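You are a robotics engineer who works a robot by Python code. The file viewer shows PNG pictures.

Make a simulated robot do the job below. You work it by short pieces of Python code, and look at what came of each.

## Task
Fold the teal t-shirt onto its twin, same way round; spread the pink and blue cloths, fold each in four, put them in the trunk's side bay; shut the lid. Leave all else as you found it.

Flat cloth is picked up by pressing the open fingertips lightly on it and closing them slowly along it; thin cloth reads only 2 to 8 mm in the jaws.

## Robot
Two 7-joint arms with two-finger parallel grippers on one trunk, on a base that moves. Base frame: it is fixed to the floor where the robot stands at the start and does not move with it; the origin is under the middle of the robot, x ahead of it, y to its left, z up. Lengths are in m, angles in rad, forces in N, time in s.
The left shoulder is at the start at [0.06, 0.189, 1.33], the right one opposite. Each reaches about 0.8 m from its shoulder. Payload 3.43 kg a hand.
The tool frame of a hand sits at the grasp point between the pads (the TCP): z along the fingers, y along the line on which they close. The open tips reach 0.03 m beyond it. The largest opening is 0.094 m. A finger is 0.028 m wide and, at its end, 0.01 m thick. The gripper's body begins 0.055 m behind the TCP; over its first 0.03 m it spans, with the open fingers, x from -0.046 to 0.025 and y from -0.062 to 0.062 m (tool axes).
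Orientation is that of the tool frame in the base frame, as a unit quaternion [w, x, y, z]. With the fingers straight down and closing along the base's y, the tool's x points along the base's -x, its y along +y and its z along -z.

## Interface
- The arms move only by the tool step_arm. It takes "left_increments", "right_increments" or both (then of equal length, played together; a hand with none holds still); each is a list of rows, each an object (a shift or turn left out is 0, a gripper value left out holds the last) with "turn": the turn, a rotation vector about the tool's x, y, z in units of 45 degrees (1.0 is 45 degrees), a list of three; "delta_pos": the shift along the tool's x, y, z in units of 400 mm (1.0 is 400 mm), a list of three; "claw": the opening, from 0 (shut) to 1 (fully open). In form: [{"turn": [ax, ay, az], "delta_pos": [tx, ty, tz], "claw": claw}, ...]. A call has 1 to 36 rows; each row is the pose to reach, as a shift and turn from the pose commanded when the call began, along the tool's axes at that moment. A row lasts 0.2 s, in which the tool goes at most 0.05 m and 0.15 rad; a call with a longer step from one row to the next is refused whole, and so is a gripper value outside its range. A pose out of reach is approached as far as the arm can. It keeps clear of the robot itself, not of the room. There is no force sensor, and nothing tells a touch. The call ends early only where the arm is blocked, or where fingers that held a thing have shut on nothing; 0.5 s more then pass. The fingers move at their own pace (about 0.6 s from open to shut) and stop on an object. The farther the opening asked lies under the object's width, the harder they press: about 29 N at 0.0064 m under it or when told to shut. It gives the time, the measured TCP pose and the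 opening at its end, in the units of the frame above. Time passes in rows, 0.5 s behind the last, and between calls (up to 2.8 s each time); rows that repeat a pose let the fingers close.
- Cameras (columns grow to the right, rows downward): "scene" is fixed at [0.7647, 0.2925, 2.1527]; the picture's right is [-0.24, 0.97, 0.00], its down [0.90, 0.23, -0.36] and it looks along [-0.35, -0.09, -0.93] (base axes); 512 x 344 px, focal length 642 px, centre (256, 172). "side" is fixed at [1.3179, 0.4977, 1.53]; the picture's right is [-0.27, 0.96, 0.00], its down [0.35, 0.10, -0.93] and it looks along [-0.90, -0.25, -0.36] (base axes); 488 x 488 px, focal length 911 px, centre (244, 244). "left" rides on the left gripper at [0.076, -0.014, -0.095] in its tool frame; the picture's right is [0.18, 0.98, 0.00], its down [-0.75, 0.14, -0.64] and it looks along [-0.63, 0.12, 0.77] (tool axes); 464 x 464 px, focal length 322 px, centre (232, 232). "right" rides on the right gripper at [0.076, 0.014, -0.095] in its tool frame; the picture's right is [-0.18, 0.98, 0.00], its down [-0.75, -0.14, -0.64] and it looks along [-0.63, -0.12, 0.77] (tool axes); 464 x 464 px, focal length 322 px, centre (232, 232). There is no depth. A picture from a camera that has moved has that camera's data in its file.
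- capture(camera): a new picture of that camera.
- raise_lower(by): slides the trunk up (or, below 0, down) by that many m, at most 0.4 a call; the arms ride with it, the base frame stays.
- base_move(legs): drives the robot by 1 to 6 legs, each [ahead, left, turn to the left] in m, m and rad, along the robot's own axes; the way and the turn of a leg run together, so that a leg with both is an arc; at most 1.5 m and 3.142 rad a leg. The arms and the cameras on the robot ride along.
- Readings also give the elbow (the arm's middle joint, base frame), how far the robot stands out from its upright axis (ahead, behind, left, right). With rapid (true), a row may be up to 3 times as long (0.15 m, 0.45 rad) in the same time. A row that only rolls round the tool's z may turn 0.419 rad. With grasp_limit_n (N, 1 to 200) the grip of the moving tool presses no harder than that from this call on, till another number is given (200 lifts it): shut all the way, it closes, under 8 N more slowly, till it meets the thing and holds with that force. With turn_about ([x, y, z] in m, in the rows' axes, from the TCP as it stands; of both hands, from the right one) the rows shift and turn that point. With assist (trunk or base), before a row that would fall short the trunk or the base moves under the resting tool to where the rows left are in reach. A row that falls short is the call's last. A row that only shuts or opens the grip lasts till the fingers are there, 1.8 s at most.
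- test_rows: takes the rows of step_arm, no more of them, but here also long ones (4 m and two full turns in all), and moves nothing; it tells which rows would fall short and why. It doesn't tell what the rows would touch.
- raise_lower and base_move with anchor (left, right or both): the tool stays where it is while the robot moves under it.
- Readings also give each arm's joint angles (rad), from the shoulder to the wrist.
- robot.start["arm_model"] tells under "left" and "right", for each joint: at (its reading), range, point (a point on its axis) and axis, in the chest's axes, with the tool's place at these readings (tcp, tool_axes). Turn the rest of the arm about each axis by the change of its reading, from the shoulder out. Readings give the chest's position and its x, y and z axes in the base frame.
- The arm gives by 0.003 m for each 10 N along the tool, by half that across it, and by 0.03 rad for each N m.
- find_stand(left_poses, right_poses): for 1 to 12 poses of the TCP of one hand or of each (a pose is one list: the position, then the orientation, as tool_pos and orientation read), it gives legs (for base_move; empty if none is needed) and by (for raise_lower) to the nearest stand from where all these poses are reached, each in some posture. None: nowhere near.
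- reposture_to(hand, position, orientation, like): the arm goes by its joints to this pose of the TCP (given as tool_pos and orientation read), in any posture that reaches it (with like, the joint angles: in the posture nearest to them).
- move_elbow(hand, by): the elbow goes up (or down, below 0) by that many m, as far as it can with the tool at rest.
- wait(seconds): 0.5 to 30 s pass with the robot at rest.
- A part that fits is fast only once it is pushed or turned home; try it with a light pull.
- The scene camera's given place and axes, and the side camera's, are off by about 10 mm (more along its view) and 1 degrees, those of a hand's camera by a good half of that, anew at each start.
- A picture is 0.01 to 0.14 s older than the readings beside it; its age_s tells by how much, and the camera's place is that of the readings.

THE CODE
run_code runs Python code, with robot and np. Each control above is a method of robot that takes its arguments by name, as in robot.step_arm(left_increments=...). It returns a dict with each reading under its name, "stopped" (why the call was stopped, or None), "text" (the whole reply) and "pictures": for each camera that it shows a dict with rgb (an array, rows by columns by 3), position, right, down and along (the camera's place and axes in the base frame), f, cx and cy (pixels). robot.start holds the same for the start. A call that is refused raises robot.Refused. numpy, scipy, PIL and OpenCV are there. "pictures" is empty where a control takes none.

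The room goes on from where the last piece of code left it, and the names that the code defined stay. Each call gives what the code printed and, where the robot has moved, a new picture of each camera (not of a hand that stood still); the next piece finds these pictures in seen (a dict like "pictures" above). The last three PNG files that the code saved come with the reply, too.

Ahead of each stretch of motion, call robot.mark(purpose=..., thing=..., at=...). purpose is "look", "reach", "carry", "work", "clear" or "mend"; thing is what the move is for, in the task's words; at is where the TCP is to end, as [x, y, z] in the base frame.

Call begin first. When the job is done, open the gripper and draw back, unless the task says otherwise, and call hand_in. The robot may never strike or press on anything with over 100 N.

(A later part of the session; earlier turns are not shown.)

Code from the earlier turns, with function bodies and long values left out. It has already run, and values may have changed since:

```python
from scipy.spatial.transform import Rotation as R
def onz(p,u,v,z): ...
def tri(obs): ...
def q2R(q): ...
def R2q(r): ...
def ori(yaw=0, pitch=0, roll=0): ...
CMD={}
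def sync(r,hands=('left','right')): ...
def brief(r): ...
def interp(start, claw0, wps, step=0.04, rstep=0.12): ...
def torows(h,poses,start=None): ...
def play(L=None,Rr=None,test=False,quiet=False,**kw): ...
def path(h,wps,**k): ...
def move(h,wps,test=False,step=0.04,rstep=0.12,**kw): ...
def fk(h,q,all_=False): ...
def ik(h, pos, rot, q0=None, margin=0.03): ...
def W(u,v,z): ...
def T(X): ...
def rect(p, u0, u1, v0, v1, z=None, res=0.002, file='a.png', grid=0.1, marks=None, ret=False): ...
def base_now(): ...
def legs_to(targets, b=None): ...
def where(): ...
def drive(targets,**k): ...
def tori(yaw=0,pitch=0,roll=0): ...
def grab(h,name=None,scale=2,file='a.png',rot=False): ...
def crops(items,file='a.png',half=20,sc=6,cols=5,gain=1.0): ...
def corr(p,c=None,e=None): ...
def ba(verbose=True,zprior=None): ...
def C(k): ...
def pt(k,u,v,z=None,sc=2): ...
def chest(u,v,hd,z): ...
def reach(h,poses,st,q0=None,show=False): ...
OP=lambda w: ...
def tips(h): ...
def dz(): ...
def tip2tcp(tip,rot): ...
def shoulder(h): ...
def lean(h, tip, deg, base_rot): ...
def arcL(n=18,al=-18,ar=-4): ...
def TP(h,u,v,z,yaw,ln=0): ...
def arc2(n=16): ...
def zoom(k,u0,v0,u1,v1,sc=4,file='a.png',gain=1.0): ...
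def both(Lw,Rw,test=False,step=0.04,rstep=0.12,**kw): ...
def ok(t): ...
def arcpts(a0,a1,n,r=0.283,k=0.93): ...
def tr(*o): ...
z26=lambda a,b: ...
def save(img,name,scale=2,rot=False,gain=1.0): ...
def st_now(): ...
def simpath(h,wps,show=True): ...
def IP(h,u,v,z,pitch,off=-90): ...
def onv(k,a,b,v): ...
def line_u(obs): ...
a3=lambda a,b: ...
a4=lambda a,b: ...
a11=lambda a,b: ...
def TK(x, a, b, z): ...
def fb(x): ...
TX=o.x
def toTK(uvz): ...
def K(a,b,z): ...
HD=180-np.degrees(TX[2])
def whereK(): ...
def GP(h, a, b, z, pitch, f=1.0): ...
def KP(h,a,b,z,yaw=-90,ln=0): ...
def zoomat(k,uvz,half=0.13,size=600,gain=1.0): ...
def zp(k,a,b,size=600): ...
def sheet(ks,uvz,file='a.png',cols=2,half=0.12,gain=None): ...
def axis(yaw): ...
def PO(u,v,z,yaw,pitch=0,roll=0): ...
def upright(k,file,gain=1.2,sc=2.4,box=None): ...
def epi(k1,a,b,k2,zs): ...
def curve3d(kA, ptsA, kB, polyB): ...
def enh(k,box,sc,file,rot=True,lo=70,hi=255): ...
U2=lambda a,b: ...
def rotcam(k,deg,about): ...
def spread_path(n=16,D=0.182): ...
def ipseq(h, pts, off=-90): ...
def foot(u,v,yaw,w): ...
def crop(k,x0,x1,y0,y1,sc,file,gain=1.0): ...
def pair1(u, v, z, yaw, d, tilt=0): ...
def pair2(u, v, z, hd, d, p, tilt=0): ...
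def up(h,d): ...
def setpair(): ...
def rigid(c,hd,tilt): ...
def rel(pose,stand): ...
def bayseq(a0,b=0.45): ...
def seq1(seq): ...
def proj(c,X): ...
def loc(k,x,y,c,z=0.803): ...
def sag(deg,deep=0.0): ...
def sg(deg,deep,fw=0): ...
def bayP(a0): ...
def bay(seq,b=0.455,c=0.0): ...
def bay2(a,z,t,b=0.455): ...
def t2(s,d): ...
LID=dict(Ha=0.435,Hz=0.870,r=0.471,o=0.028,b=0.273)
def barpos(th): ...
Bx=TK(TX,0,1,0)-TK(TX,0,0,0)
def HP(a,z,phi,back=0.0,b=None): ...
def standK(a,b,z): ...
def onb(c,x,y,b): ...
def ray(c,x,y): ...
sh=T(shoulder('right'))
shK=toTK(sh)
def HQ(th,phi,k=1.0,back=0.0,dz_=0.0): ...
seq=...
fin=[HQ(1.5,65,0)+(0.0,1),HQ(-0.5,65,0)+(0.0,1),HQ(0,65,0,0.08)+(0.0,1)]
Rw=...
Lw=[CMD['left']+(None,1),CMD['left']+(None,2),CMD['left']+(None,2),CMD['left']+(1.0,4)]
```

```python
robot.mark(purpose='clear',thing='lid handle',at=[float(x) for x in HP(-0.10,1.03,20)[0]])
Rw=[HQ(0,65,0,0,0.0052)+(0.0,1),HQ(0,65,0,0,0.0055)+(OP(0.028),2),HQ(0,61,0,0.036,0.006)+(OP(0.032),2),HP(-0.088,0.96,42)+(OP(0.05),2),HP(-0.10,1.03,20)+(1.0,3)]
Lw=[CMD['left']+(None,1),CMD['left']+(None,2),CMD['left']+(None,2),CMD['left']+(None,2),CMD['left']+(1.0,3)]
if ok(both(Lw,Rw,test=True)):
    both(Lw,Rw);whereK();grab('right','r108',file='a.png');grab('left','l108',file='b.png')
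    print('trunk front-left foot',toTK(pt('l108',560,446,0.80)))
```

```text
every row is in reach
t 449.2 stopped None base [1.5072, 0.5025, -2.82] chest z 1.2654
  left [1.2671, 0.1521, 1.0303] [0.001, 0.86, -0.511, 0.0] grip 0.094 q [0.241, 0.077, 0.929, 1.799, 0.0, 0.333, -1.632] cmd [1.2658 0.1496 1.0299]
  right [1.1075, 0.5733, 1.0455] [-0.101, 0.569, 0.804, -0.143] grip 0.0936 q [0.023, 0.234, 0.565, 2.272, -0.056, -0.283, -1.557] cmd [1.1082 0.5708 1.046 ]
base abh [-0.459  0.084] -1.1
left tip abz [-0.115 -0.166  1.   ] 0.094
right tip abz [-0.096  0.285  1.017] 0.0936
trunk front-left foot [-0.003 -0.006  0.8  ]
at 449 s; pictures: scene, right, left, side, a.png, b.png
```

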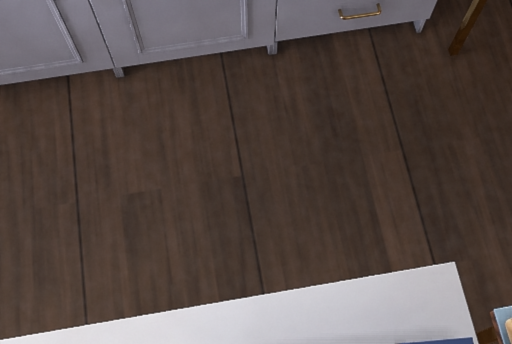

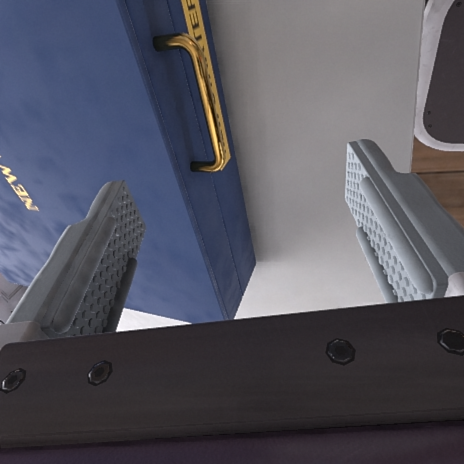

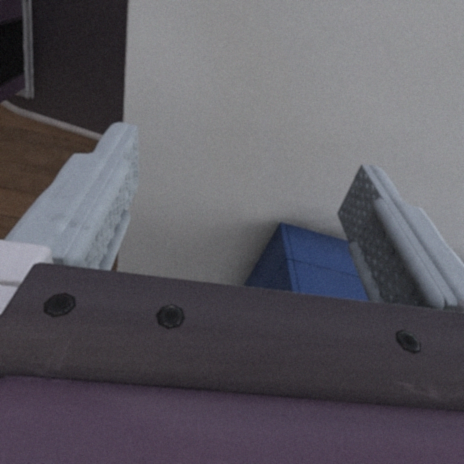

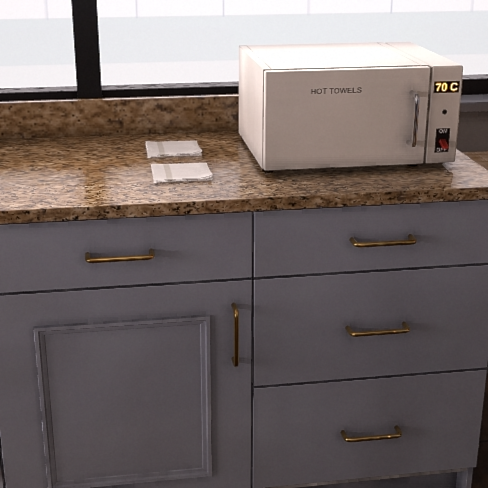

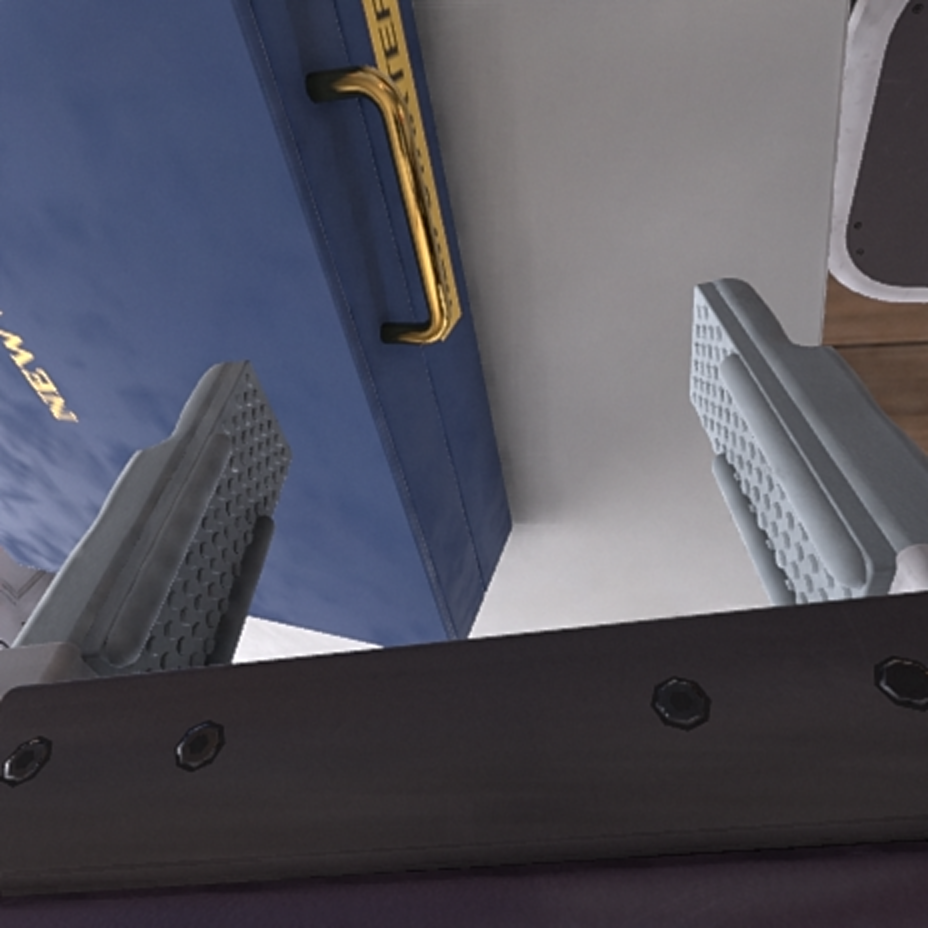

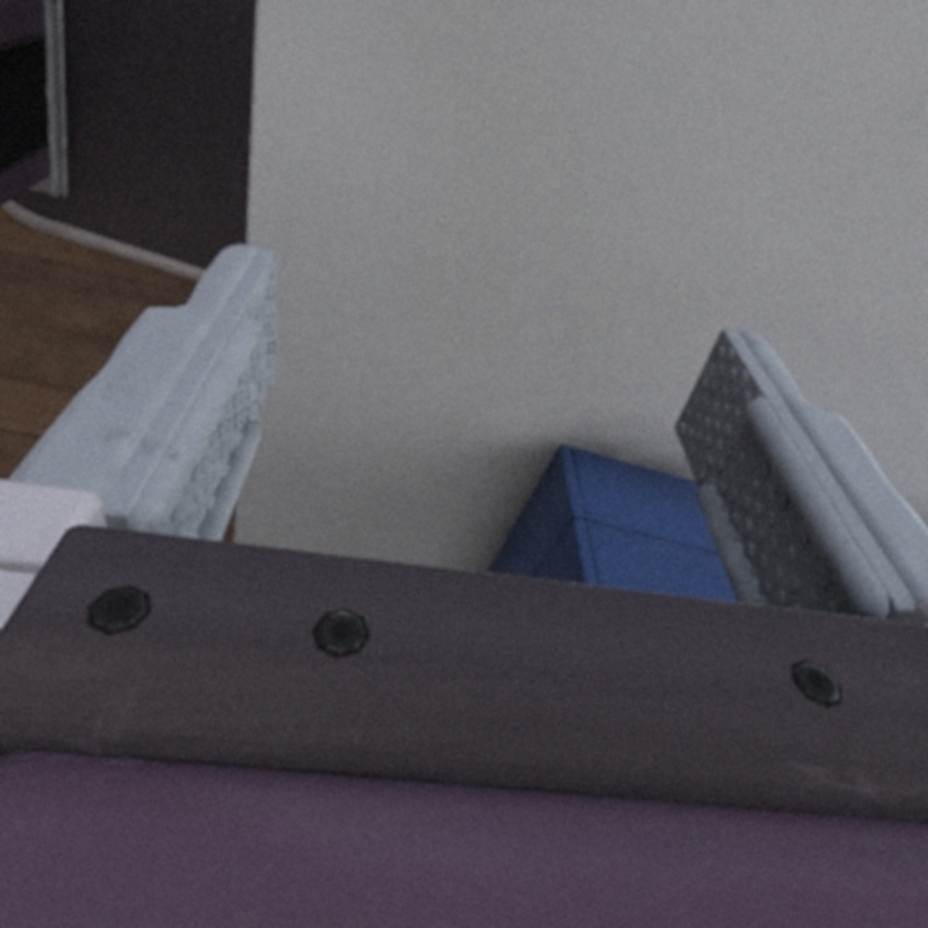

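Request:
hand_in()

```text
Handed in.
```

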